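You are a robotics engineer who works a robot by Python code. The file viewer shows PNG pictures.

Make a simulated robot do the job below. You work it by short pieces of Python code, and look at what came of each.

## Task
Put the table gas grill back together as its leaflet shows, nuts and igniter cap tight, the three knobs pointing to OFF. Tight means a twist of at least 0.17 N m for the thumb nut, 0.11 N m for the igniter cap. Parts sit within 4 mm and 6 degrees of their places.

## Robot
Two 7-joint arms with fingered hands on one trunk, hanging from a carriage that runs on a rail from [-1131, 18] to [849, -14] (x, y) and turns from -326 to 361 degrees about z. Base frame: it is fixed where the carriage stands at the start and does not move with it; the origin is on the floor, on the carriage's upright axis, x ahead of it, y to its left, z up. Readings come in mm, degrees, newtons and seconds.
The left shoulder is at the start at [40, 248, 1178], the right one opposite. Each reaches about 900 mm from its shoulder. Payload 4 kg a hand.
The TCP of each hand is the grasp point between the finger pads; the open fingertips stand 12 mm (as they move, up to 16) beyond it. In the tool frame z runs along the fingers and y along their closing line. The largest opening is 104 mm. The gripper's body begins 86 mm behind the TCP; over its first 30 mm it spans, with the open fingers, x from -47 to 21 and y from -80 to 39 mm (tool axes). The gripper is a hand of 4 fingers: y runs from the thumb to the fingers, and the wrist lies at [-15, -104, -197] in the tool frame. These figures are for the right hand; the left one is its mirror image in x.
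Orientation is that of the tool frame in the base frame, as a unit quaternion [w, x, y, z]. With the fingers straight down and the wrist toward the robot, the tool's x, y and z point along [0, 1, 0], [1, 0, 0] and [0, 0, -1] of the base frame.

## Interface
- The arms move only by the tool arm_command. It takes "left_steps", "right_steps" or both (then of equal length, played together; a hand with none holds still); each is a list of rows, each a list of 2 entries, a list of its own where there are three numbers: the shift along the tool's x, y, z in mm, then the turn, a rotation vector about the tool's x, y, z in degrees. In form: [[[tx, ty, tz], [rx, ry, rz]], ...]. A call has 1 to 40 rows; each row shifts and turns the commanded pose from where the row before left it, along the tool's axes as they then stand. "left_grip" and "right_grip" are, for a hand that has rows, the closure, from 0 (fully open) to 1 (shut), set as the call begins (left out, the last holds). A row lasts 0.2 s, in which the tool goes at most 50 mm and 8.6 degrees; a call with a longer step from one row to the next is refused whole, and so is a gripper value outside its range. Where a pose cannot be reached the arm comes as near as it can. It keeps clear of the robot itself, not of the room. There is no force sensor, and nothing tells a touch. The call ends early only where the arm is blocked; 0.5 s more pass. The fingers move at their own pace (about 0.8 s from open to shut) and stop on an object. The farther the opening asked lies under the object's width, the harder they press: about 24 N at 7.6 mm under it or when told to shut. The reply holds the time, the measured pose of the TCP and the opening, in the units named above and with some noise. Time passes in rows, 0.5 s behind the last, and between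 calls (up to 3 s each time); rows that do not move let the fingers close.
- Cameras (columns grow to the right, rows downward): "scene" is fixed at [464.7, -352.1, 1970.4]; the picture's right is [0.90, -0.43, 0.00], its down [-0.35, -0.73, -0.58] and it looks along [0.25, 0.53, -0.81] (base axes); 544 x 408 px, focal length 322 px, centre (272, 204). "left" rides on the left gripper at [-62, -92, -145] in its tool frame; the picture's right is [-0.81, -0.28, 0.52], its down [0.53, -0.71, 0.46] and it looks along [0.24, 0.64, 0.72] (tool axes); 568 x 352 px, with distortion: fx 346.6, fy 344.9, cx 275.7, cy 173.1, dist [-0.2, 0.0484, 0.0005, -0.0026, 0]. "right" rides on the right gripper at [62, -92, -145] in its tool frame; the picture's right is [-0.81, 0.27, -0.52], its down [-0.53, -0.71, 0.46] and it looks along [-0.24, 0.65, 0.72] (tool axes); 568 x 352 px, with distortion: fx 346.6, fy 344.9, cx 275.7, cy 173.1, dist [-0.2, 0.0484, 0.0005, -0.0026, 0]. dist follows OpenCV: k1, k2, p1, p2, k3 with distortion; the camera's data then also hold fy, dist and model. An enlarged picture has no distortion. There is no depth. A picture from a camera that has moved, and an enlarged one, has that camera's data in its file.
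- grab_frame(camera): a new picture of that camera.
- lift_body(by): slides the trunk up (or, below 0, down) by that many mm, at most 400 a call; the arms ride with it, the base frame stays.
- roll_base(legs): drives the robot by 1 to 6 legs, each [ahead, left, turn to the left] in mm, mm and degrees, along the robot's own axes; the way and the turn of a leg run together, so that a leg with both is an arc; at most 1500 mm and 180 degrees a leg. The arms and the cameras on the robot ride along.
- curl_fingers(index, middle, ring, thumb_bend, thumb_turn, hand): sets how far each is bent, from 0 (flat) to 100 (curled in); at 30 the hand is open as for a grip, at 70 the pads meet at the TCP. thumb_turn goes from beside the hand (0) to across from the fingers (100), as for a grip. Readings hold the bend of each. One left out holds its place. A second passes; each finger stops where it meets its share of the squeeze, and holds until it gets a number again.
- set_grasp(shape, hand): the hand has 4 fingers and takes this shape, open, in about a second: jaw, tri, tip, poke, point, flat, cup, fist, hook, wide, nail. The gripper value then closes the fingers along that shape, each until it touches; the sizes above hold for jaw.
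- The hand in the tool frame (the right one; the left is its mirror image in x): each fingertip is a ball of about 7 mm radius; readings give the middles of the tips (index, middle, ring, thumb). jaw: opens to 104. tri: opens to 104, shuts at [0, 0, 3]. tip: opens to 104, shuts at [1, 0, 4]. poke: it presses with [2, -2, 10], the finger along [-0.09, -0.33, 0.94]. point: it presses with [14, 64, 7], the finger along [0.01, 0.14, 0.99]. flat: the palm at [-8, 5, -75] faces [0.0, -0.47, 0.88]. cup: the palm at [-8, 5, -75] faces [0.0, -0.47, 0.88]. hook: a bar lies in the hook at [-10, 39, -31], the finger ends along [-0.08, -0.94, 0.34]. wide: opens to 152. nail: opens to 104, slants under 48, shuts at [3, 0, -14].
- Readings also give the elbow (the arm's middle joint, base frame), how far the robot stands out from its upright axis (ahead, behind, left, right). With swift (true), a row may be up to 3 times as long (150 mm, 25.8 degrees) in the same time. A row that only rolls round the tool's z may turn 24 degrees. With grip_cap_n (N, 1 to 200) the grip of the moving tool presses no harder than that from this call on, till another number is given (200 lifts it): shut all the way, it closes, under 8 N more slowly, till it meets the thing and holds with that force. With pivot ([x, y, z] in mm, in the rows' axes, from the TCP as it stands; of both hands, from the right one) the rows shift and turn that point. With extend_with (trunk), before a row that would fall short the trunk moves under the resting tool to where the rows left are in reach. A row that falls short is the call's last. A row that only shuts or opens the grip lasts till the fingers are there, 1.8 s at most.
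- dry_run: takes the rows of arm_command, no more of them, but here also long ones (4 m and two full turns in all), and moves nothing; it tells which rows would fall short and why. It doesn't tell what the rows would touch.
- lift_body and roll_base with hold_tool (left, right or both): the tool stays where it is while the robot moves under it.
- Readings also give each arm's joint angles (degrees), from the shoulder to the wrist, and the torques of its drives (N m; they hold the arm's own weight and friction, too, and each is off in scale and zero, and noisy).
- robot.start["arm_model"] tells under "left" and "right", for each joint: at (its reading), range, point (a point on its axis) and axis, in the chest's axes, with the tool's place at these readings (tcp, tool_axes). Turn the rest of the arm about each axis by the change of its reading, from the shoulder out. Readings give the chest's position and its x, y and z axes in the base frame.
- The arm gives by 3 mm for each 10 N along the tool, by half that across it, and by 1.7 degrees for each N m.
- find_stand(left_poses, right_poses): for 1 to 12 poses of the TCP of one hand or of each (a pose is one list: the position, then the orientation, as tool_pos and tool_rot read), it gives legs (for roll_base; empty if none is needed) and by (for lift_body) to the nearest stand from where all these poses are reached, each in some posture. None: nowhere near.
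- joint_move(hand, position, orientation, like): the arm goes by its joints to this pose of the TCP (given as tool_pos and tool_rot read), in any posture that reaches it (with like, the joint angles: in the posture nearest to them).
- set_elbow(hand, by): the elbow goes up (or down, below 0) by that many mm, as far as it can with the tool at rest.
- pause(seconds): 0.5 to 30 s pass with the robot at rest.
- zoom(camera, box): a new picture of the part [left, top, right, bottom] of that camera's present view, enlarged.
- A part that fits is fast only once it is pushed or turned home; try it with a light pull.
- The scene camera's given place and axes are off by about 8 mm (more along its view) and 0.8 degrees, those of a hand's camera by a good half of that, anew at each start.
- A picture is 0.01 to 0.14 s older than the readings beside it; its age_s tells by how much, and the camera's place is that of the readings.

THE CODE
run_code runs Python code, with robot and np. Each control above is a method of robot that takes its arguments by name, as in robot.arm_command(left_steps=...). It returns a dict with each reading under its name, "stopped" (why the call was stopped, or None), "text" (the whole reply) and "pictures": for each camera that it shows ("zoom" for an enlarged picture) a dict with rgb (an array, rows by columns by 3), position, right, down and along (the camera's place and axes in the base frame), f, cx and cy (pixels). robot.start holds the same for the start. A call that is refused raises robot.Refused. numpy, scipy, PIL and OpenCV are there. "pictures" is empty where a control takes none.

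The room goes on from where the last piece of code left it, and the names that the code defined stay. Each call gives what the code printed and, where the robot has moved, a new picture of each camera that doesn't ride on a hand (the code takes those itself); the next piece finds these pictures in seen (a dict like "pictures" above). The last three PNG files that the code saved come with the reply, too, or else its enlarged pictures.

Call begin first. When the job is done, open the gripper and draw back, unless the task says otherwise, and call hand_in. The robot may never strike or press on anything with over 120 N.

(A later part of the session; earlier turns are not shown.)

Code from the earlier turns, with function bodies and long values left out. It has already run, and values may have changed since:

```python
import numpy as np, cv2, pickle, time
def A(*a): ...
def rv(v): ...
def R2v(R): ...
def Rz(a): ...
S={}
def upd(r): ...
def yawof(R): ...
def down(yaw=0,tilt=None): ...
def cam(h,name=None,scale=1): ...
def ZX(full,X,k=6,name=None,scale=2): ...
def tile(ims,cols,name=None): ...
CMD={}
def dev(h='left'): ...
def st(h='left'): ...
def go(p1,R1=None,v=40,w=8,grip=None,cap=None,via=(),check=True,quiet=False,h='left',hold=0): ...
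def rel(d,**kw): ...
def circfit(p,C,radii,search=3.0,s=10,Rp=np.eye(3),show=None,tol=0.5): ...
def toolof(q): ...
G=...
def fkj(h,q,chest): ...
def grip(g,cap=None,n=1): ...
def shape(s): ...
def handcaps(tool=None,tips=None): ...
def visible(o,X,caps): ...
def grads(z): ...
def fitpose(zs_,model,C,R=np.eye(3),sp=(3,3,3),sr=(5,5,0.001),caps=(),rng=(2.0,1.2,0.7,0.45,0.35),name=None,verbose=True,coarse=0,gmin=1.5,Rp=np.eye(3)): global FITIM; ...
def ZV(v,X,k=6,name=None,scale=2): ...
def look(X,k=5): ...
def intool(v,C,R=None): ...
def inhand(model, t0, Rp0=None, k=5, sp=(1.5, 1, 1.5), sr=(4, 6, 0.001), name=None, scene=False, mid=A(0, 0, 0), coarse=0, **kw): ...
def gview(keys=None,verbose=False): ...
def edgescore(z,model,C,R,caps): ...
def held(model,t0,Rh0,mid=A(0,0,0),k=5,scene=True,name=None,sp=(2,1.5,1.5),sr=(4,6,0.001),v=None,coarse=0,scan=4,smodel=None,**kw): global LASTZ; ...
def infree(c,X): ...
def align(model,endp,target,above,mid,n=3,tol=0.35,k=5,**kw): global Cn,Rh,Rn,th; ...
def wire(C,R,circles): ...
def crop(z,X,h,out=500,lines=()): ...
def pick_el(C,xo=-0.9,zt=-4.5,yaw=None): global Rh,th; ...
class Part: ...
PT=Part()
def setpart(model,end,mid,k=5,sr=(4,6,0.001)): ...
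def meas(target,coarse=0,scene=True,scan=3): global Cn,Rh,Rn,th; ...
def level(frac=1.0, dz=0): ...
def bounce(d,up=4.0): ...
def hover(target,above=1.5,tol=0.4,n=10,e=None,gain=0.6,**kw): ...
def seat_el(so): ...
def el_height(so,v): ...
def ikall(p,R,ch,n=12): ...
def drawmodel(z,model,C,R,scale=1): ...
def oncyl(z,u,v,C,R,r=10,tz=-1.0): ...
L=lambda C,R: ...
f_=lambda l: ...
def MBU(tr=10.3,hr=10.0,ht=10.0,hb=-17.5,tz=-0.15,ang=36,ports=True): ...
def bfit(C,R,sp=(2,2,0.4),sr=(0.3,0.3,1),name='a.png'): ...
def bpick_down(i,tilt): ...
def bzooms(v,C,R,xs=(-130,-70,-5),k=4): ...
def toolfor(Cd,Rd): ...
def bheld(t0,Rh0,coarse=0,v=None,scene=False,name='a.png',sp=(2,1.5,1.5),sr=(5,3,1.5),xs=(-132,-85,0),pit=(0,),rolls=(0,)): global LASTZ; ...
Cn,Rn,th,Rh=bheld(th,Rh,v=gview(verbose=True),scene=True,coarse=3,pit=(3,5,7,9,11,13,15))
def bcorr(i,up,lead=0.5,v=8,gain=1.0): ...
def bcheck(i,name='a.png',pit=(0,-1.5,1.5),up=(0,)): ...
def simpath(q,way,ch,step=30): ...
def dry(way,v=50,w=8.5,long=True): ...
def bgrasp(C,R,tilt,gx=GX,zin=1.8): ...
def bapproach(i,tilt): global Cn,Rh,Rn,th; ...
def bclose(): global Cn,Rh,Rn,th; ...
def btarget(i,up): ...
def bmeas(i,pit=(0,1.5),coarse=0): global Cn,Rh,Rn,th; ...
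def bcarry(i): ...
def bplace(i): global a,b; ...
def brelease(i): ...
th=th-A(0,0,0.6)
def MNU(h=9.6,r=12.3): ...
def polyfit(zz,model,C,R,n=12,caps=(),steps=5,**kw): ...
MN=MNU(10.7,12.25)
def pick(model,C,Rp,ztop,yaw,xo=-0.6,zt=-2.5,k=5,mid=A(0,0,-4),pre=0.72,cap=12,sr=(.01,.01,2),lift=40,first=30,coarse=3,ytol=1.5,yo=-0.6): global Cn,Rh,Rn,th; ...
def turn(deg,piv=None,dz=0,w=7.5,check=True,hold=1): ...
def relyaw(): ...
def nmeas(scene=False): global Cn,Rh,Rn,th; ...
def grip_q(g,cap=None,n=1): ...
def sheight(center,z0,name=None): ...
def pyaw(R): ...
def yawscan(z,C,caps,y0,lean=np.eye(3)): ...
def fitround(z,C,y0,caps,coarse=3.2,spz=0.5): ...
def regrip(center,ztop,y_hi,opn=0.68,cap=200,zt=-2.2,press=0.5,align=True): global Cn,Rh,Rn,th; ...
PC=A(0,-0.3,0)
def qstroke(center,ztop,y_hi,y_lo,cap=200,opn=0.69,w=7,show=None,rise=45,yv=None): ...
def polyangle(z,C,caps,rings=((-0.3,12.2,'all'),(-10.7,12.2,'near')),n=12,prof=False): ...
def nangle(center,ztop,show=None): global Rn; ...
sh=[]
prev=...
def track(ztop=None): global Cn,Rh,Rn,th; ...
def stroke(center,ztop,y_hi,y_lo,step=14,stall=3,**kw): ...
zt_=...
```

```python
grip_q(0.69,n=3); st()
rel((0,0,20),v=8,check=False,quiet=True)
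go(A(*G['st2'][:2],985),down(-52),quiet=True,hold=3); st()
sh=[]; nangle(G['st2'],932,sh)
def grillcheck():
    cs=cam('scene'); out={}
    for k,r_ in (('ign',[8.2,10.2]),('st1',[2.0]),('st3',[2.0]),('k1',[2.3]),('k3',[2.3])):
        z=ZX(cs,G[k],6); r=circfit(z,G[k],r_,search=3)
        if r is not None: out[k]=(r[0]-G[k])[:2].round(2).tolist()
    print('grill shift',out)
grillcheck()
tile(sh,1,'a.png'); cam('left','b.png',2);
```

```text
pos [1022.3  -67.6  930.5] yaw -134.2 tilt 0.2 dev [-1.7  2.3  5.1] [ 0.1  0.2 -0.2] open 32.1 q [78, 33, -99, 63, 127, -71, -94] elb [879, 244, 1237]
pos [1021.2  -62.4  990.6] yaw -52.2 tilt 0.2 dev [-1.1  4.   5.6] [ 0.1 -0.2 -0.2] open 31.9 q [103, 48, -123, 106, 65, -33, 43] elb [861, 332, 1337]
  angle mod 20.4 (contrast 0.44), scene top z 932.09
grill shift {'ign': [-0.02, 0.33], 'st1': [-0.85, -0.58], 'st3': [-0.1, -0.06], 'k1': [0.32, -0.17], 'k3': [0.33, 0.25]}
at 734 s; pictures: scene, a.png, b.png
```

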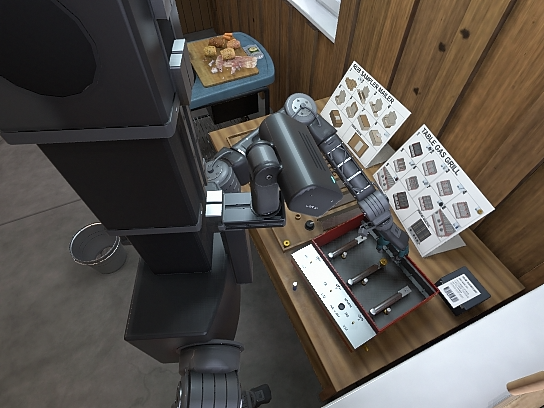

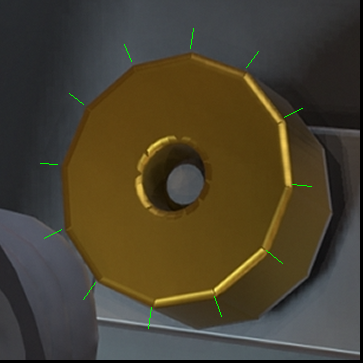

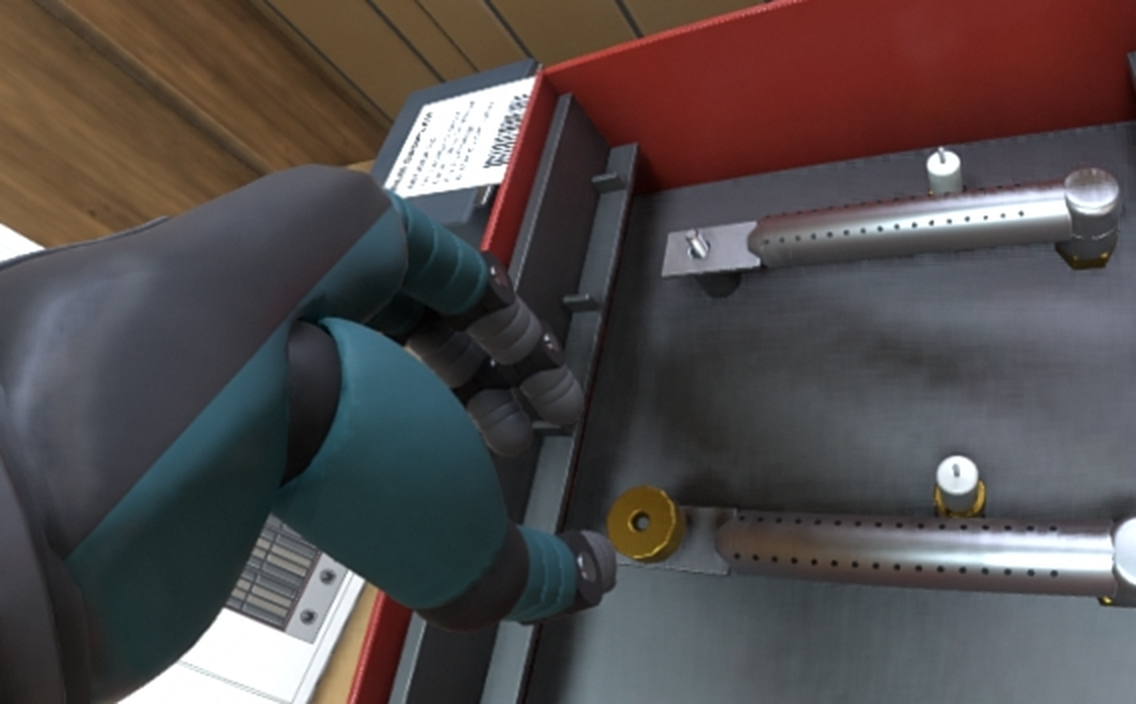

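```python
lib17=r'''
def sync(g=1.0):
    p,R=toolof(cam('left')); pc,Rc=CMD['left']
    CMD['left']=(pc+g*(p-pc),rv(min(g,0.5)*R2v(R@Rc.T))@Rc)
'''
open('lib.py','a').write(lib17); exec(lib17)
def regrip(center,ztop,y_hi,opn=0.68,cap=200,zt=-2.6,press=0,align=False):
    global th,Rh,Cn,Rn
    grip_q(opn,n=2); sync(0.6)
    ya=pyaw(Rn); step=360/PT.n
    y0=y_hi-((y_hi-ya)%step) if align else y_hi
    p,R=CMD['left']; cur=yawof(R); k=max(1,int(np.ceil(abs(y0-cur)/8)))
    tgt=lambda y:(A(center[0],center[1],ztop+zt)-down(y)@PC,down(y))
    way=[tgt(cur+(y0-cur)*(i+1)/k) for i in range(k)]
    go(*way[-1],via=way[:-1],v=10,w=8.6,quiet=True,hold=2)
    want=PC+A(0,0,zt); th=want.copy()
    for i in range(4):
        track(ztop); et=th-want
        if abs(et[0])<0.8 and abs(et[1])<1.2 and abs(et[2])<1.0: break
        rel(0.7*CMD['left'][1]@et,check=False,quiet=True,hold=1); th=want.copy()
    grip_q(1.0,cap=6,n=1); grip_q(1.0,cap=cap,n=1)
    if press: rel((0,0,-press),check=False,quiet=True)
    return y0
def stroke(center,ztop,y_hi,y_lo,step=14,stall=3,**kw):
    y0=regrip(center,ztop,y_hi,**kw); a0,im=track(ztop); ims=[im]; log=[]; tot=0; ns=0; t0=th.copy()
    p,R=CMD['left']; piv=p+R@PC; why=''
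    while yawof(CMD['left'][1])-step>=y_lo-0.5:
        turn(-step,piv=piv,dz=-0.03,w=7.1,check=False,hold=0)
        a1,im=track(ztop); per=360/PT.n; d=(a1-a0+step/2+per/2)%per-per/2-step/2; a0=a1; tot+=d; ims.append(im)
        log.append('%.0f(%.2f,%.1f)'%(d,S['left_joint torques'][6],th[0]))
        ns=ns+1 if d>-step*0.28 else 0
        if ns>=stall: why='STALL'; break
        if abs(th[0]-PC[0])>3.2: why='OFFCENTRE'; break
    PT.total+=tot
    print('from %.0f:'%y0,' '.join(log),'| stroke %.0f total %.0f'%(tot,PT.total),'in hand',t0,th,'dev',dev()[0].round(1),why)
    tile([cv2.resize(i,(280,280)) for i in ims],4,'a.png')
    return why,tot
PT.off=np.zeros(3); sync()
upd(robot.set_elbow(hand='left',by=-70)); upd(robot.pause(seconds=0.5)); sync(); st()
stroke(G['st2'],932.1,-55,-118,step=9,opn=0.69)
```

```text
pos [1021.   -63.7  990.7] yaw -52.2 tilt 0.2 dev [0.1 0.3 0.4] [-0.  -0.1 -0. ] open 31.9 q [84, 53, -100, 106, 62, -44, 34] elb [855, 353, 1271]
from -55: -0(0.29,-1.5) -0(0.25,-0.5) -1(0.16,-1.0) | stroke -1 total -845 in hand [-0.64  0.04 -2.39] [-1.04  0.67 -2.19] dev [ 0.7  0.9 -0.8] STALL
at 744 s; pictures: scene, a.png
```

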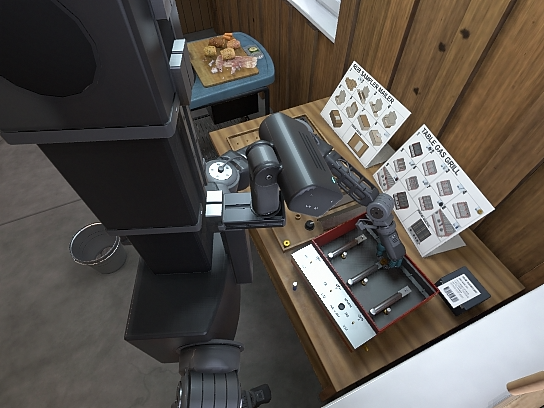

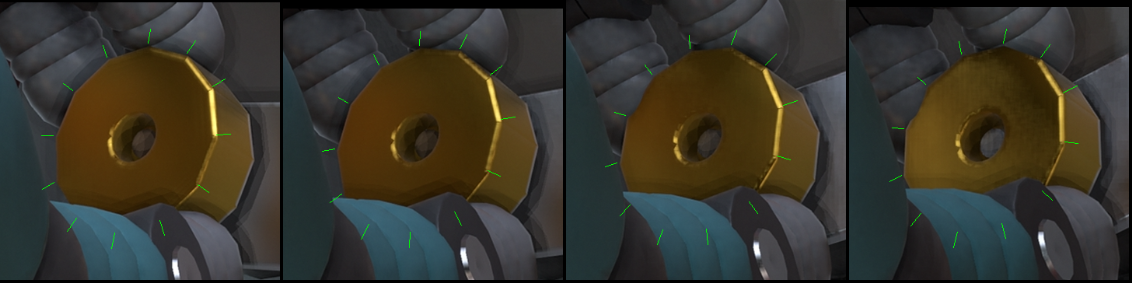

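```python
def wristM():
    q=A(S['left_joint angles']); ch=(A(S['chest position']),A(S['chest axes']).T); p,R,J,P=fkj('left',q,ch)
    W=J[3:,4:].T/200; M=np.linalg.solve(W,A(S['left_joint torques'])[4:]); Mt=R.T@M; r=R.T@(p+R@A(0,0,3)-P[5])
    return float(Mt@r/r[2])   # twist about tool z (clockwise from above is +), side forces cancel out
def torque_run(n=4,step=8):
    out=[]; p,R=CMD['left']; piv=p+R@PC
    for i in range(n):
        turn(-step,piv=piv,w=8.1,check=False,hold=0); a=[wristM()]
        for j in range(2): upd(robot.pause(seconds=0.5)); a.append(wristM())
        out.append(a)
    return np.array(out)
regrip(G['st2'],932.1,-60,opn=0.69); a0,_=track(932.1); T1=torque_run(); a1,im=track(932.1); print('nut moved',(a1-a0+15)%30-15,'in hand',th)
grip_q(0.69,n=2); p,R=CMD['left']; turn(32,piv=p+R@PC,check=False); T0=torque_run()
print('shut',T1.round(2).tolist()); print('open',T0.round(2).tolist()); print('twist',(T1-T0.mean()).round(2).tolist(),(T1.mean(0)-T0.mean()).round(2))
```

```text
nut moved -7.600413819769084 in hand [-0.62  0.56 -2.59]
shut [[-0.1, -0.22, -0.21], [-0.15, -0.24, -0.07], [0.06, -0.08, -0.02], [-0.08, 0.11, -0.12]]
open [[-0.26, -0.28, -0.26], [-0.17, -0.26, -0.18], [-0.15, -0.28, -0.24], [-0.22, -0.19, -0.17]]
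twist [[0.12, 0.0, 0.02], [0.07, -0.02, 0.15], [0.28, 0.14, 0.21], [0.14, 0.34, 0.1]] [0.15 0.12 0.12]
at 767 s; pictures: scene, 2262_zoom.png, 2266_zoom.png, 2280_zoom.png
```

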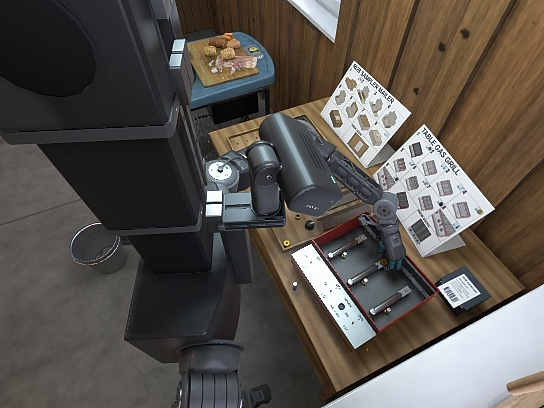

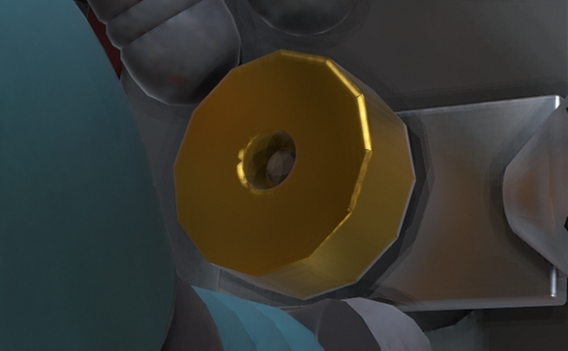

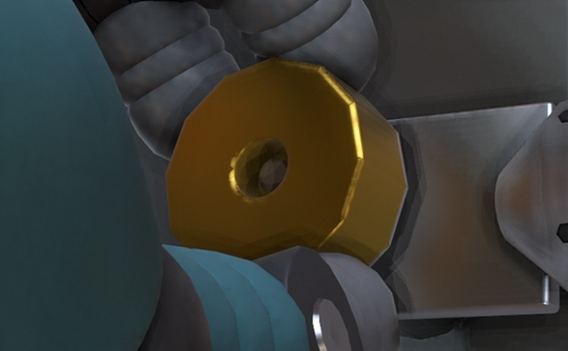

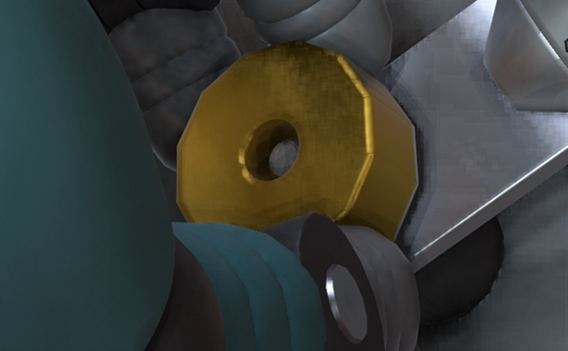

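```python
def tstroke(center,ztop,y_hi,y_lo,step=8,opn=0.69,base=None,cap=200,zt=-2.6,nread=2):
    regrip(center,ztop,y_hi,opn=opn,cap=cap,zt=zt); a0,im=track(ztop); ims=[im]; p,R=CMD['left']; piv=p+R@PC; tq=[]; an=[]; xs=[]; n=int(round((y_hi-y_lo)/step))
    for i in range(n):
        turn(-step,piv=piv,w=8.1,check=False,hold=0); a=[wristM()]
        for j in range(nread-1): upd(robot.pause(seconds=0.5)); a.append(wristM())
        tq.append(a); a1,im=track(ztop); per=360/PT.n; an.append((a1-a0+step/2+per/2)%per-per/2-step/2); a0=a1; xs.append(th[0]); ims.append(im)
        if abs(th[0]-PC[0])>3.5: print('off centre'); break
    tq=np.array(tq); tips=A(S['left_fingertips']); k=len(tq)
    grip_q(opn,n=2)
    if base is None:
        turn(step*k,piv=piv,check=False); base=torque_run(k,step).mean(1)
    b=np.mean(base)
    print('nut steps',np.round(an).astype(int).tolist(),'sum %.0f'%sum(an)); print('twist    ',(tq.mean(1)-b).round(2).tolist()); print('x in hand',np.round(xs,1).tolist(),'base',np.round(base,2).tolist())
    tile([cv2.resize(i,(280,280)) for i in ims],4,'a.png'); PT.total+=sum(an)
    return base,sum(an)
base,_=tstroke(G['st2'],932.05,-52,-132)
```

```text
off centre
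nut steps [0, 0, -1] sum -1
twist     [0.15, 0.25, 0.14]
x in hand [-1.8, -2.9, -5.5] base [-0.4, -0.26, -0.17]
at 786 s; pictures: scene, a.png
```

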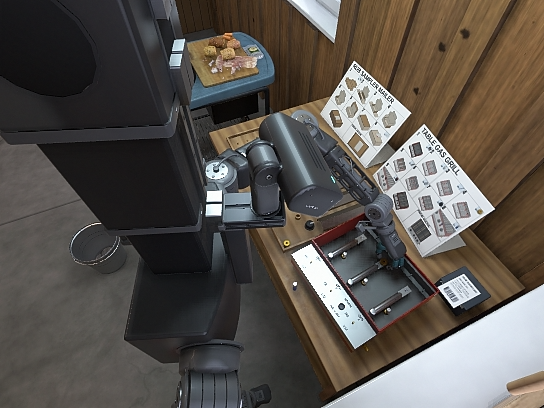

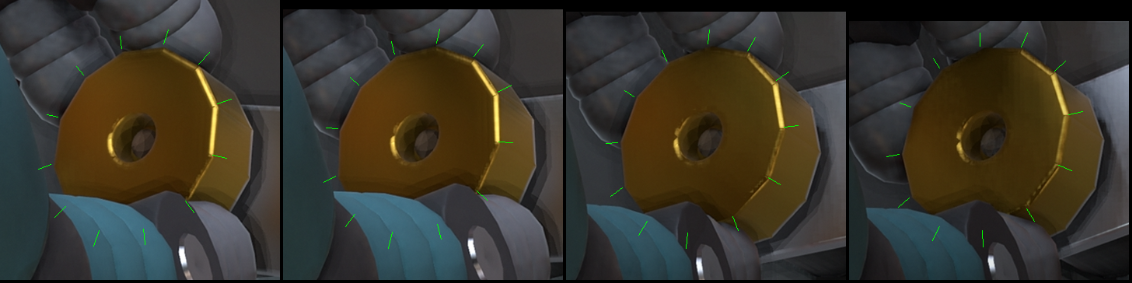

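```python
def nfree():
    global th
    v={'full':cam('left'),'z':{}}; p,R=toolof(v['full']); C=p+R@th; z=ZV(v,C+PT.mid,5); caps=handcaps((p,R))
    return p
regrip(G['st2'],932.05,-60,opn=0.69,zt=-1.8); print('tips',S['left_fingertips'])
for i in range(5):
    p,R=toolof(cam('left')); print('cmd z %.1f  true z %.1f  give %.1f'%(CMD['left'][0][2],p[2],p[2]-CMD['left'][0][2]),'j torques',S['left_joint torques'],S['left_fingertips'][0],S['left_fingertips'][3])
    if i<4: rel((0,0,-2.5),v=2.5,check=False,quiet=True)
track(932.05); print(th)
rel((0,0,10-1.5),v=3,check=False,hold=1); grip_q(0.69,n=2); st()
cam('left','a.png',1);
```

```text
tips [[-7.7, 13.0, 3.3], [8.8, 14.4, 2.4], [24.7, -7.5, -63.1], [-2.2, -18.0, 1.8]]
cmd z 930.2  true z 930.5  give 0.2 j torques [15.09, -0.28, 8.67, -2.61, -0.37, 0.6, 0.16] [-7.7, 13.0, 3.3] [-2.2, -18.0, 1.8]
cmd z 927.8  true z 930.1  give 2.3 j torques [13.98, -0.13, 7.0, -2.61, -0.18, -0.03, -0.02] [-8.2, 11.4, 3.8] [-0.4, -17.1, 3.0]
cmd z 925.3  true z 929.4  give 4.1 j torques [11.66, -0.57, 5.37, -3.6, -0.49, -0.4, 0.02] [-8.2, 11.4, 3.8] [-1.0, -17.7, 3.5]
cmd z 922.8  true z 928.3  give 5.5 j torques [10.68, -0.29, 4.45, -4.28, -0.56, -0.82, -0.08] [-9.5, 10.8, 3.2] [-1.0, -17.7, 3.5]
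cmd z 920.3  true z 927.9  give 7.6 j torques [9.41, -0.74, 3.29, -4.28, -0.57, -0.72, -0.03] [-7.5, 11.2, 2.8] [-0.7, -19.4, 2.6]
[ 0.19 -2.37 -4.13]
pos [1023.9  -67.5  929.5] yaw -60.2 tilt 0.3 dev [ 1.4 -0.9  0.7] [ 0.3 -0.2 -0.2] open 15.7 q [94, 46, -122, 98, 69, -26, 29] elb [870, 316, 1301]
pos [1024.1  -68.   929. ] yaw -60.2 tilt 0.3 dev [ 1.6 -1.4  0.2] [ 0.3 -0.1 -0.2] open 33.6 q [93, 45, -122, 98, 69, -26, 29] elb [870, 316, 1301]
at 794 s; pictures: scene, a.png
```

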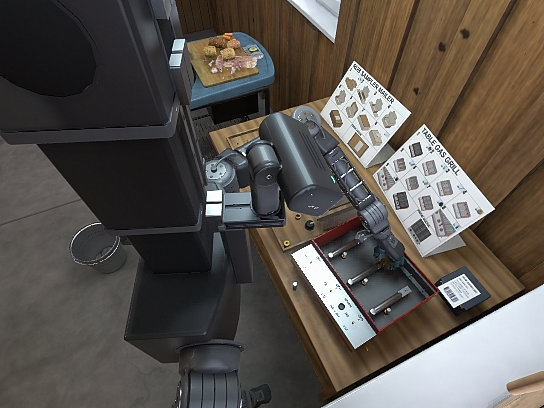

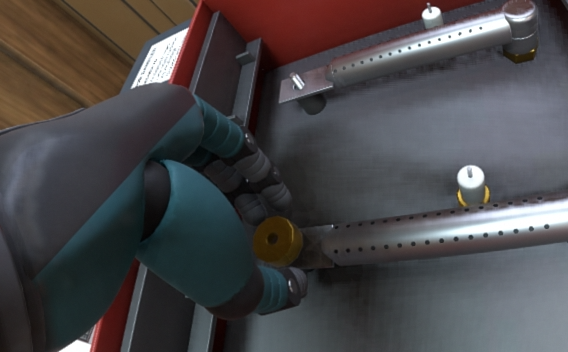

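```python
import inspect
src=open('lib.py').read()
print(len(src))
import re
def lastdef(n):
    m=[x.start() for x in re.finditer(r'^def '+n+r'\(',src,flags=re.M)]
    if not m: return '# no '+n+'\n'
    s=src[m[-1]:]; e=re.search(r'\n(?=[^\s])',s); return s[:e.start()+1] if e else s
for n in 'pick meas level hover turn track regrip stroke qstroke nangle sync grip grip_q shape gview ZV held stand jmove dry grillcheck'.split(): print(lastdef(n))
```

```text
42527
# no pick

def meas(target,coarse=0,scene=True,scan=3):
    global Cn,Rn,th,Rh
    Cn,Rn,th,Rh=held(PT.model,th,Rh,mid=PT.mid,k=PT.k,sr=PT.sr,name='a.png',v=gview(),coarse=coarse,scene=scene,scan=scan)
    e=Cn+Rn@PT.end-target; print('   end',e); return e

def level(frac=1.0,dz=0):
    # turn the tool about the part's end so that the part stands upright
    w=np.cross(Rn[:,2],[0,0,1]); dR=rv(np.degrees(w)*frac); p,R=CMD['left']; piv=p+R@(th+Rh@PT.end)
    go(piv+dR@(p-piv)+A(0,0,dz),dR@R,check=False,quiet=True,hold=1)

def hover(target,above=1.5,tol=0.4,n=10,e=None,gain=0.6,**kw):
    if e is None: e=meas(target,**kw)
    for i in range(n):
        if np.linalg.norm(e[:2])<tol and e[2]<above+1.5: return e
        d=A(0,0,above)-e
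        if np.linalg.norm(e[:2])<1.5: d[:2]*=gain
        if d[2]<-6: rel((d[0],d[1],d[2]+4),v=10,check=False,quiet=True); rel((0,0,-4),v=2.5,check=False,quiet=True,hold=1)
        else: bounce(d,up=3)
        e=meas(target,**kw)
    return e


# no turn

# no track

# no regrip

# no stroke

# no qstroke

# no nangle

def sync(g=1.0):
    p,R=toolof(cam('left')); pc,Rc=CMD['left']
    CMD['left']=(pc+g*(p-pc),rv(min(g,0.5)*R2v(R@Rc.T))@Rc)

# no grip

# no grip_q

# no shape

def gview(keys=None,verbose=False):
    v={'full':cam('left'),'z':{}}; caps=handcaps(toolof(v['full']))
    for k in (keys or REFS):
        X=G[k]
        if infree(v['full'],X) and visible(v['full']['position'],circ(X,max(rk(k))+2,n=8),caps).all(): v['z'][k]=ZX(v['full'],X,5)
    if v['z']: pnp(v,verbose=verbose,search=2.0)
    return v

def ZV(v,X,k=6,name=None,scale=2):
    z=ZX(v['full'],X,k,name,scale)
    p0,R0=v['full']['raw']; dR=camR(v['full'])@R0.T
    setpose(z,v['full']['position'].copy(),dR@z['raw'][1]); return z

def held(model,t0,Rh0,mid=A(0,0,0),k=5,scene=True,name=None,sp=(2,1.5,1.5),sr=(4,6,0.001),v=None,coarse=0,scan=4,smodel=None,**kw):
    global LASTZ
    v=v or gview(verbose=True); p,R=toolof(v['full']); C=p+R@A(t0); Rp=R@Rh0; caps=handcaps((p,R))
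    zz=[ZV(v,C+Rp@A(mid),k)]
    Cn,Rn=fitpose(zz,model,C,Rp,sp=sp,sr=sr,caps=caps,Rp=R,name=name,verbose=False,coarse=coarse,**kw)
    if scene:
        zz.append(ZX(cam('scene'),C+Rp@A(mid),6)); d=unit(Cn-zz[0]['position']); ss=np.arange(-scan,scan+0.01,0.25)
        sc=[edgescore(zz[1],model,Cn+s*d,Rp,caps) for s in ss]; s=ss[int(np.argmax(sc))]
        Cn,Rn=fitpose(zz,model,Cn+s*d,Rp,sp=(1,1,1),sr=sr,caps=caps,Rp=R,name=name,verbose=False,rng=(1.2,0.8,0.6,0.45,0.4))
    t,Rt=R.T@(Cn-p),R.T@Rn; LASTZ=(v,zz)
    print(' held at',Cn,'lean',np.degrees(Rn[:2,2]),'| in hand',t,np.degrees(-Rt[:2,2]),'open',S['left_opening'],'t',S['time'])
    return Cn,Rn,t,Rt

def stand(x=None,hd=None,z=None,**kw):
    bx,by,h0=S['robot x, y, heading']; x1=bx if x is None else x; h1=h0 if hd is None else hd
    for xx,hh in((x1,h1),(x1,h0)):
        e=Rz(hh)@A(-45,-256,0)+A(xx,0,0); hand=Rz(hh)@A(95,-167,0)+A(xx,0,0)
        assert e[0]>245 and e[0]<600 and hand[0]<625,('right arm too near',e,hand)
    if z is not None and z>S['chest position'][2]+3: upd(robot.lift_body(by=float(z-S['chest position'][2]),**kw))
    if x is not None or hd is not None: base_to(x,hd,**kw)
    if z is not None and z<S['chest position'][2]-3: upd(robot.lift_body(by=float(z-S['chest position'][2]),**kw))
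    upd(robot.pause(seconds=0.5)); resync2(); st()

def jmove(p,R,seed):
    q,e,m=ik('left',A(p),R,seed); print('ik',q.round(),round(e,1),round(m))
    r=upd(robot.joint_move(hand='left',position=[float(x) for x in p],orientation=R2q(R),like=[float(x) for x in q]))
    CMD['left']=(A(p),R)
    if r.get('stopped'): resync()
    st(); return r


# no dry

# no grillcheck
at 794 s; pictures: none, as the robot has not moved
```

```python
print(MN, PT.__dict__, PC)
print({k:np.round(v,1).tolist() for k,v in G.items()})
print(S['left_fingertips'],S['left_opening'])
sc=cam('scene','s.png',2); l=cam('left','l.png',2)
```

```text
[('poly', -0.3, 12.25, 12, 'all'), ('circ', 0, 3.7, 'all'), ('poly', -10.7, 12.25, 12, 'near')] {'model': [('poly', -0.3, 12.25, 12, 'all'), ('circ', 0, 3.7, 'all'), ('poly', -10.7, 12.25, 12, 'near')], 'end': array([  0.,   0., -15.]), 'mid': array([ 0.,  0., -4.]), 'k': 5, 'sr': (4, 4, 3), 'n': 12, 'off': array([0., 0., 0.]), 'total': np.float64(-845.5160739395917), 'round': [('circ', -0.3, 12.05, 'all'), ('circ', 0, 3.7, 'all'), ('circ', -10.7, 12.05, 'near')], 'rings': ((-0.3, 12.2, 'all'), (-10.7, 12.2, 'near'))} [ 0.  -0.3  0. ]
{'so1': [919.0, 20.8, 904.9], 'so2': [928.1, -94.9, 904.9], 'so3': [937.1, -210.5, 904.9], 'st1': [1013.3, 49.2, 929.3], 'st2': [1022.3, -66.4, 929.3], 'st3': [1031.3, -182.0, 929.3], 'ign': [795.5, -142.4, 957.5], 'k2': [790.9, -84.5, 961.8], 'k3': [800.0, -200.1, 961.8], 'k1': [781.9, 31.2, 961.8], 'cBL': [1060.6, 110.9, 981.0], 'cFL': [819.8, 92.3, 981.0], 'cBR': [1087.5, -240.4, 981.0], 'cFR': [847.3, -258.6, 981.0], 'nz1': [869.5, 38.0, 911.4], 'nz2': [878.6, -77.6, 911.4], 'nz3': [887.6, -193.3, 911.4]}
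[[-9.1, 23.3, 3.6], [7.6, 22.9, 3.6], [24.9, -6.0, -56.2], [0.4, -25.0, 3.4]] 33.6
at 794 s; pictures: s.png, l.png
```

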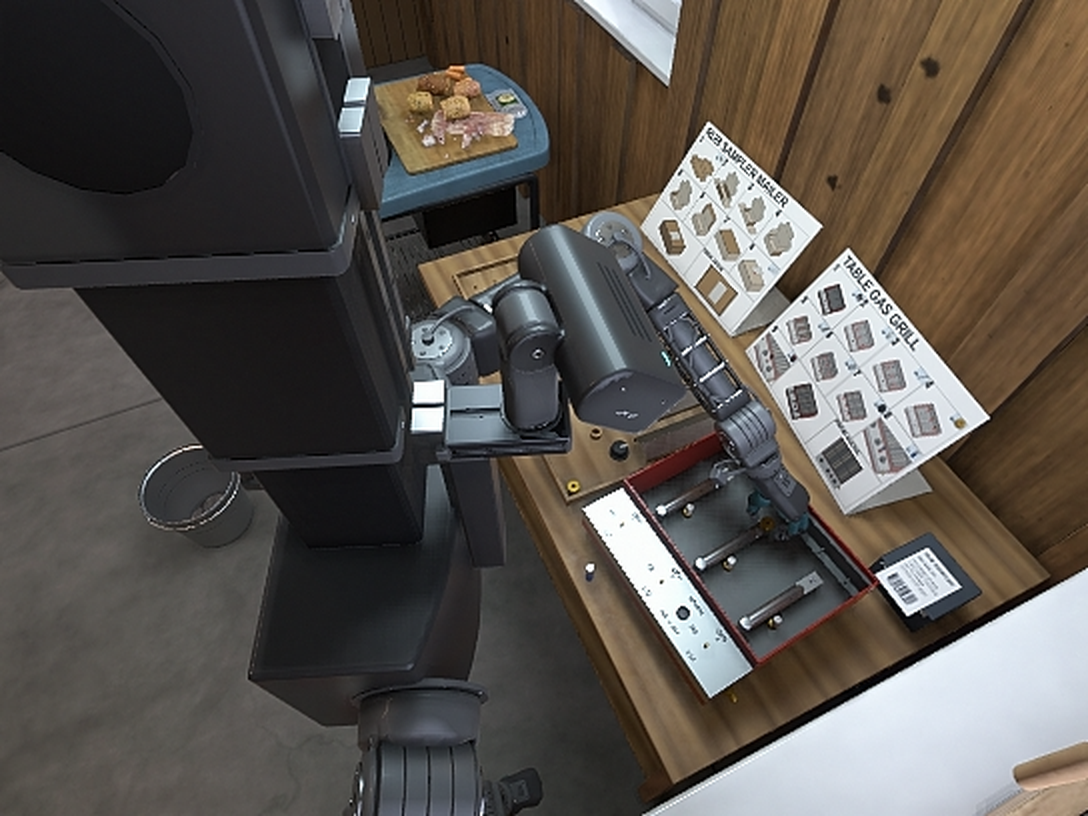

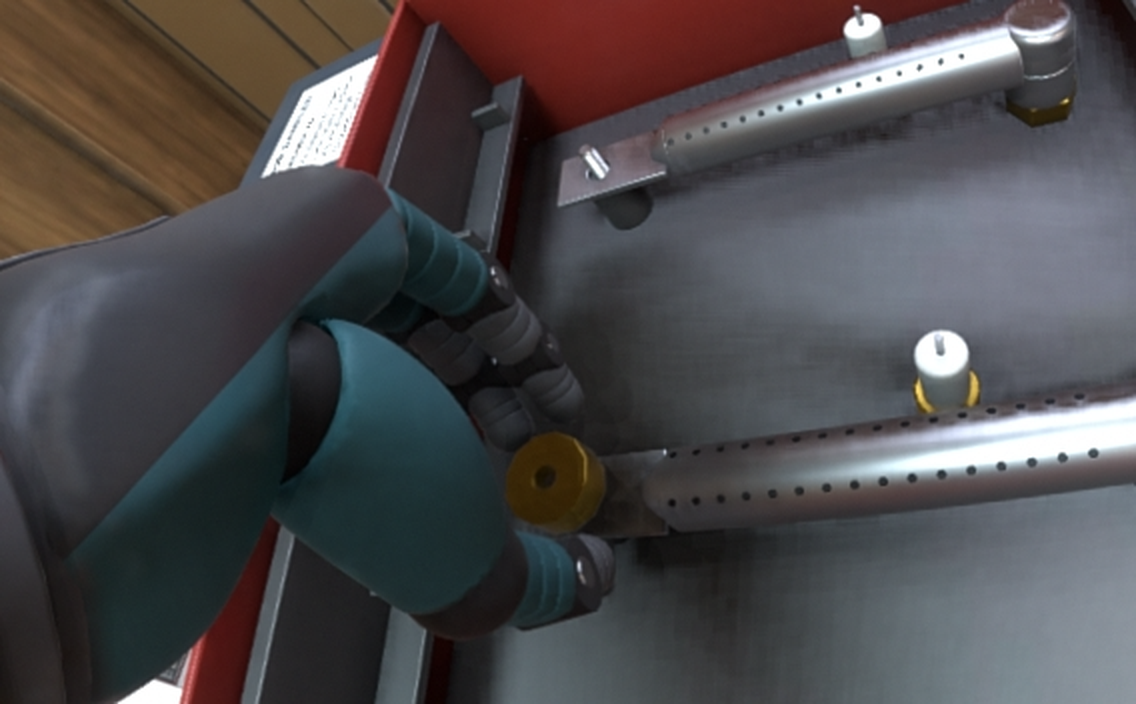

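```python
st(); print(S['left_joint torques'])
```

```text
pos [1024.1  -68.   929. ] yaw -60.2 tilt 0.3 dev [ 1.6 -1.4  0.2] [ 0.3 -0.1 -0.2] open 33.6 q [93, 45, -122, 98, 69, -26, 29] elb [870, 316, 1301]
[15.49, -1.59, 9.17, -0.87, -0.01, 0.57, 0.15]
at 794 s; pictures: none, as the robot has not moved
```

```python
upd(robot.set_elbow(hand='left',by=-50)); sync()
cen=G['st2']
def shortstroke(cen,ztop,y_hi=-62,deg=28,opn=0.69,zt=-2.6,cap=200,ims=None):
    regrip(cen,ztop,y_hi,opn=opn,cap=cap,zt=zt); a0,im=track(ztop); t0=th.copy(); p,R=CMD['left']; piv=p+R@PC; o=S['left_opening']
    turn(-deg/2,piv=piv,w=7.1,check=False,hold=0); a1,im1=track(ztop); m1=wristM()
    turn(-deg/2,piv=piv,w=7.1,check=False,hold=0); a2,im2=track(ztop); m2=wristM()
    per=360/PT.n; w=lambda d:(d+deg/4+per/2)%per-per/2-deg/4
    print('angles %.1f %.1f %.1f'%(a0,a1,a2),'steps %.1f %.1f'%(w(a1-a0),w(a2-a1)),'M %.2f %.2f'%(m1,m2),'open',o,S['left_opening'],'in hand',t0,th,'dev',dev()[1].round(2))
    if ims is not None: ims+= [im,im1,im2]
    grip_q(opn,n=2)
    return w(a1-a0)+w(a2-a1)
ims=[]
for i in range(3): shortstroke(cen,932.05,ims=ims)
tile([cv2.resize(i,(280,280)) for i in ims],3,'a.png'); st()
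```

```text
angles 11.1 10.7 10.4 steps -0.4 -0.4 M -0.14 -0.13 open 17.1 15.5 in hand [-0.42  0.79 -2.31] [-0.2   1.38 -2.17] dev [-0.11  0.    0.11]
angles 10.2 10.0 10.1 steps -0.2 0.1 M -0.21 -0.17 open 16.4 15.6 in hand [-0.43 -0.89 -3.11] [-0.87  0.85 -2.06] dev [-0.    0.23  0.11]
angles 9.5 8.9 7.7 steps -0.6 -1.2 M -0.11 -0.02 open 15.4 13.3 in hand [ 0.83 -0.12 -2.26] [-0.9   0.33 -2.51] dev [-0.23 -0.11  0.11]
pos [1021.6  -67.   930.4] yaw -90.1 tilt 0.3 dev [ 0.1  0.7 -0.9] [-0.2 -0.1 -0.1] open 32.9 q [81, 47, -104, 87, 110, -38, -42] elb [866, 321, 1251]
at 818 s; pictures: scene, a.png
```

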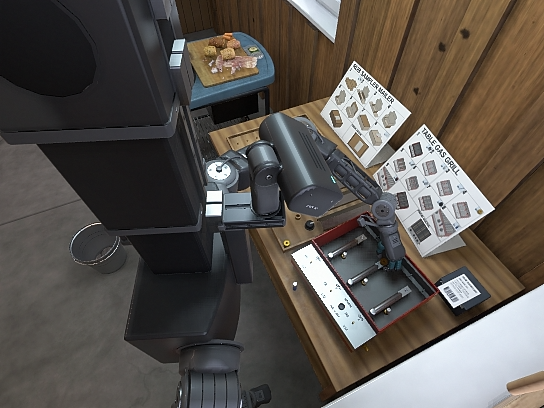

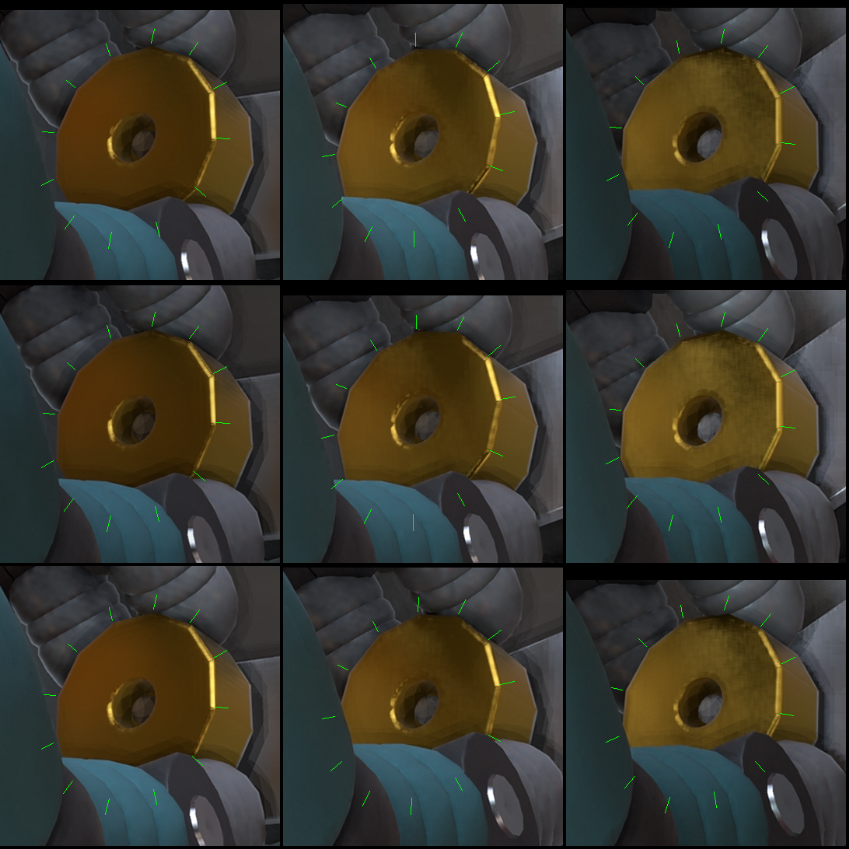

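```python
sync()
p=CMD['left'][0]
go(p+A(0,0,130),down(-90),via=[(p+A(0,0,25),None,10)],v=30,hold=1)
shape('tip'); grip(0.65)
nutA=A(864.4,458.8,881.6)
for yw in (-60,-30,0,-90):
    print(yw, dry([(A(nutA[0],nutA[1],1060),down(yw)),(nutA+A(0,0,-2),down(yw))]))
print(S['robot x, y, heading'],S['chest position'])
```

```text
pos [1019.9  -65.7 1060.9] yaw -90.1 tilt 0.3 dev [-1.9  1.5  0.4] [-0.2 -0.1 -0.1] open 33.4 q [93, 51, -100, 94, 111, -49, -34] elb [858, 342, 1306]
open 35.6 tips [[-0.5, 24.8, 3.6], [8.3, -4.2, -47.0], [25.2, -7.4, -55.3], [0.2, -25.8, 2.1]] bend [56.0, 93.0, 95.0, 56.0, 100.0]
2 every row is in reach
left fingertips at the last pose, as now bent (base frame): [[875.0, 438.0, 876.0], [870.0, 467.0, 927.0], [882.0, 478.0, 935.0], [851.0, 482.0, 877.0]]
-60 True
2 every row is in reach
left fingertips at the last pose, as now bent (base frame): [[885.0, 446.0, 876.0], [865.0, 469.0, 927.0], [871.0, 484.0, 935.0], [842.0, 472.0, 877.0]]
-30 True
2 every row is in reach
left fingertips at the last pose, as now bent (base frame): [[888.0, 458.0, 876.0], [860.0, 468.0, 927.0], [857.0, 484.0, 935.0], [838.0, 459.0, 877.0]]
0 True
2 every row is in reach
left fingertips at the last pose, as now bent (base frame): [[863.0, 435.0, 876.0], [873.0, 463.0, 927.0], [889.0, 466.0, 935.0], [864.0, 485.0, 877.0]]
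-90 True
[430.9, -6.2, -21.4] [433.4, -8.2, 1297.8]
at 822 s; pictures: scene
```

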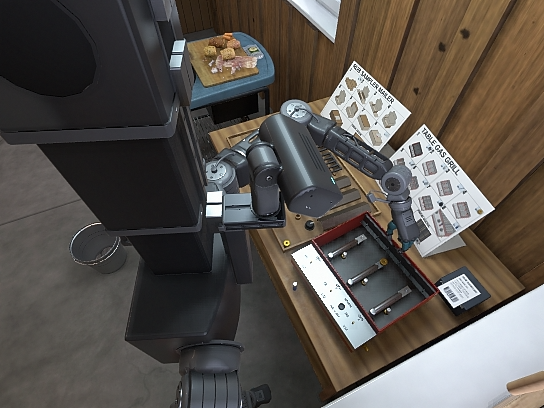

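```python
go(nutA+A(0,0,110),down(-70),via=[(A(nutA[0],nutA[1],1060),down(-70))],v=45,hold=2)
l=cam('left','l.png',2); z=ZX(l,nutA,5,'z.png',1)
```

```text
pos [863.9 459.1 991.4] yaw -70.1 tilt 0.2 dev [-0.5  0.3 -0.2] [-0.2 -0.  -0.1] open 34.9 q [98, 128, -110, 104, 119, -70, -82] elb [500, 530, 1261]
at 826 s; pictures: scene, l.png, z.png
```

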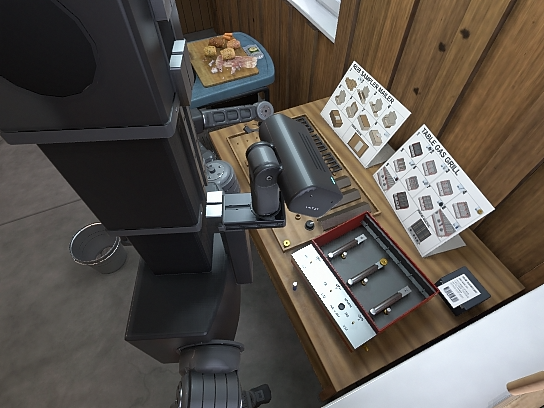

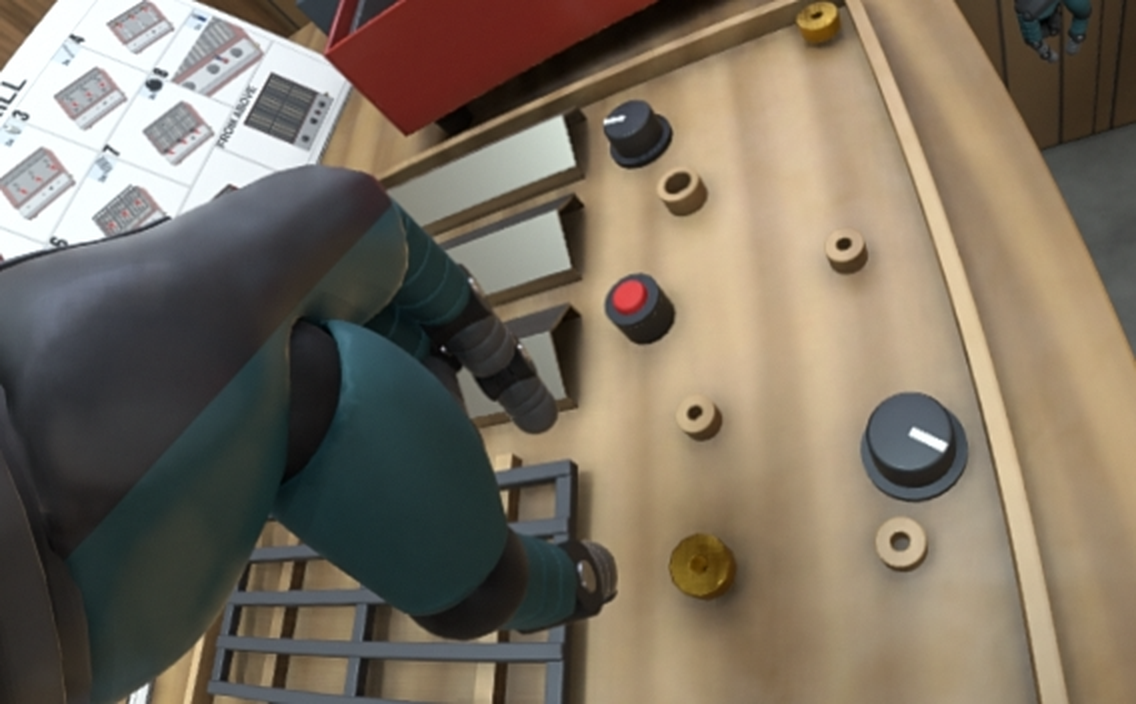

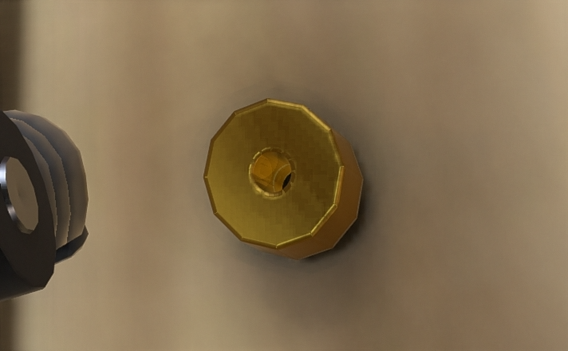

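```python
C,_=fitpose([z],PT.round,nutA,sp=(3,3,0.1),sr=(.01,.01,.01),coarse=3)
a,q=polyangle(z,C,[],PT.rings,12); print(C,a,q)
yw=-55+((a+55+15)%30-15); print('yaw',yw)
pick(MN,C,Rz(a),881.6,yw); st()
```

```text
fit [864.73 459.4  881.6 ] axis tilt xy [ 0. -0.] yaw -0.00 dx [ 0.33  0.6   0.    0.    0.   -0.  ] sd [0.08 0.07 0.1  0.01 0.01 0.01] inl 92/106
[864.73 459.4  881.6 ] 13.021473407786962 0.35324468474088033
yaw -46.97852659221304
pos [861.4 459.6 912.9] yaw -47.0 tilt 0.1 dev [-3.3  0.2  1.3] [ 0.1  0.  -0.1] open 34.9 q [100, 132, -123, 106, 112, -47, -67] elb [480, 520, 1249]
fit [864.16 459.1  881.64] axis tilt xy [0. 0.] yaw 12.75 dx [-0.57 -0.31  0.04 -0.    0.   -0.28] sd [0.19 0.09 0.28 0.01 0.01 1.41] inl 67/88
 in tool [ 1.42  1.57 30.43] error (base) [ 2.96 -0.21 -0.44]
fit [864.16 459.1  881.6 ] axis tilt xy [0. 0.] yaw 12.75 dx [-0. -0.  0.  0.  0.  0.] sd [0.21 0.11 0.28 0.01 0.01 1.46] inl 73/96
 in tool [-2.06 -1.8  -1.14] error (base) [-1.88 -0.11 -1.36]
fit [864.02 459.32 881.73] axis tilt xy [0. 0.] yaw 13.03 dx [-0.14  0.22  0.13 -0.    0.    0.28] sd [0.21 0.09 0.28 0.01 0.01 1.44] inl 76/95
 in tool [-1.92 -1.79 -1.37] error (base) [-1.78 -0.03 -1.13]
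fit [864.02 459.32 881.6 ] axis tilt xy [0. 0.] yaw 13.03 dx [-0. -0.  0.  0.  0.  0.] sd [0.2  0.09 0.28 0.01 0.01 1.42] inl 75/97
 in tool [-2.14 -1.72 -1.94] error (base) [-1.89 -0.22 -0.56]
fit [863.52 459.59 881.7 ] axis tilt xy [0. 0.] yaw 13.01 dx [-0.5   0.27  0.1  -0.   -0.   -0.01] sd [0.2  0.08 0.28 0.01 0.01 1.39] inl 78/95
 in tool [-1.04 -0.53 -1.18] error (base) [-0.27 -0.36 -1.32]
fit [863.52 459.59 881.6 ] axis tilt xy [0. 0.] yaw 13.01 dx [-0. -0.  0.  0.  0.  0.] sd [0.2  0.08 0.28 0.01 0.01 1.37] inl 72/95
 in tool [-1.   -1.01 -1.31] error (base) [-0.57  0.03 -1.19]
open 28.1 tips [[-0.7, 17.8, 3.2], [8.5, -2.4, -54.5], [25.9, -6.5, -61.8], [-0.3, -19.4, 2.0]] bend [62.0, 98.0, 100.0, 59.0, 100.0]
open 28.5 tips [[0.7, 18.1, 3.1], [9.5, -3.2, -55.9], [24.7, -5.5, -62.4], [-0.3, -19.4, 2.0]] bend [62.0, 99.0, 100.0, 59.0, 100.0]
open 27.0 tips [[0.9, 17.9, 3.2], [8.0, -2.3, -58.0], [25.0, -5.2, -65.3], [0.1, -18.0, 1.6]] bend [63.0, 100.0, 100.0, 60.0, 100.0]
 in hand: origin [-0.66 -0.18 -2.23] axis lean (tool x,y) deg [-2.1   3.02] open 27.0
 in hand: origin [-0.97 -0.07 -1.87] axis lean (tool x,y) deg [-1.45  0.6 ] open 22.7
pos [863.3 459.  915.6] yaw -46.9 tilt 0.1 dev [0.7 0.4 1.4] [0.1 0.  0. ] open 22.7 q [99, 132, -122, 106, 112, -46, -67] elb [480, 522, 1252]
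at 836 s; pictures: scene, b.png
```

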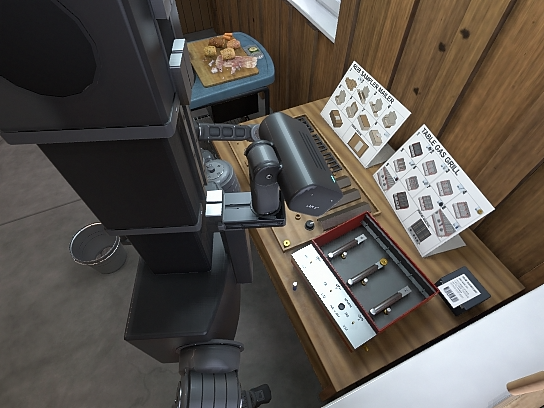

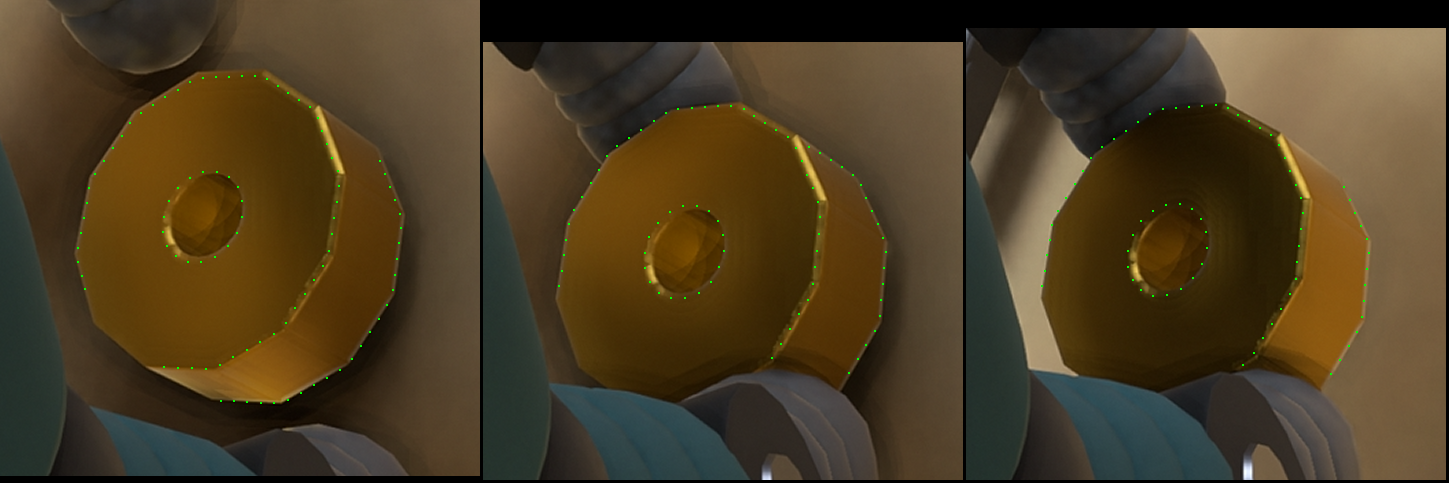

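```python
p=CMD['left'][0]; T=G['st3']
way=[(A(p[0],p[1],1050),None),(A(T[0],T[1],1050),down(-48))]
print(dry(way+[(T+A(0,0,5),down(-48)),(T+A(0,0,5),down(-12)),(T+A(0,0,5),down(-90)),(T+A(0,0,5),down(-130))]))
go(*way[-1],via=way[:-1],v=40,hold=2)
th,Rh=inhand(MN,th,Rh,mid=A(0,0,-4),k=5,sp=(1,0.7,0.7),sr=(4,4,3),coarse=1.2)
l=cam('left','l.png',2)
```

```text
6 every row is in reach
left fingertips at the last pose, as now bent (base frame): [[1019.0, -195.0, 931.0], [1038.0, -185.0, 993.0], [1053.0, -194.0, 1000.0], [1043.0, -168.0, 932.0]]
True
pos [1032.4 -180.7 1049.4] yaw -47.9 tilt 0.1 dev [ 1.1  1.3 -0.6] [0.1 0.  0.1] open 19.0 q [87, 34, -94, 92, 64, -54, 41] elb [885, 250, 1282]
 in hand: origin [-0.09 -0.38 -1.77] axis lean (tool x,y) deg [-2.14 -0.54] open 19.0
at 841 s; pictures: scene, l.png
```

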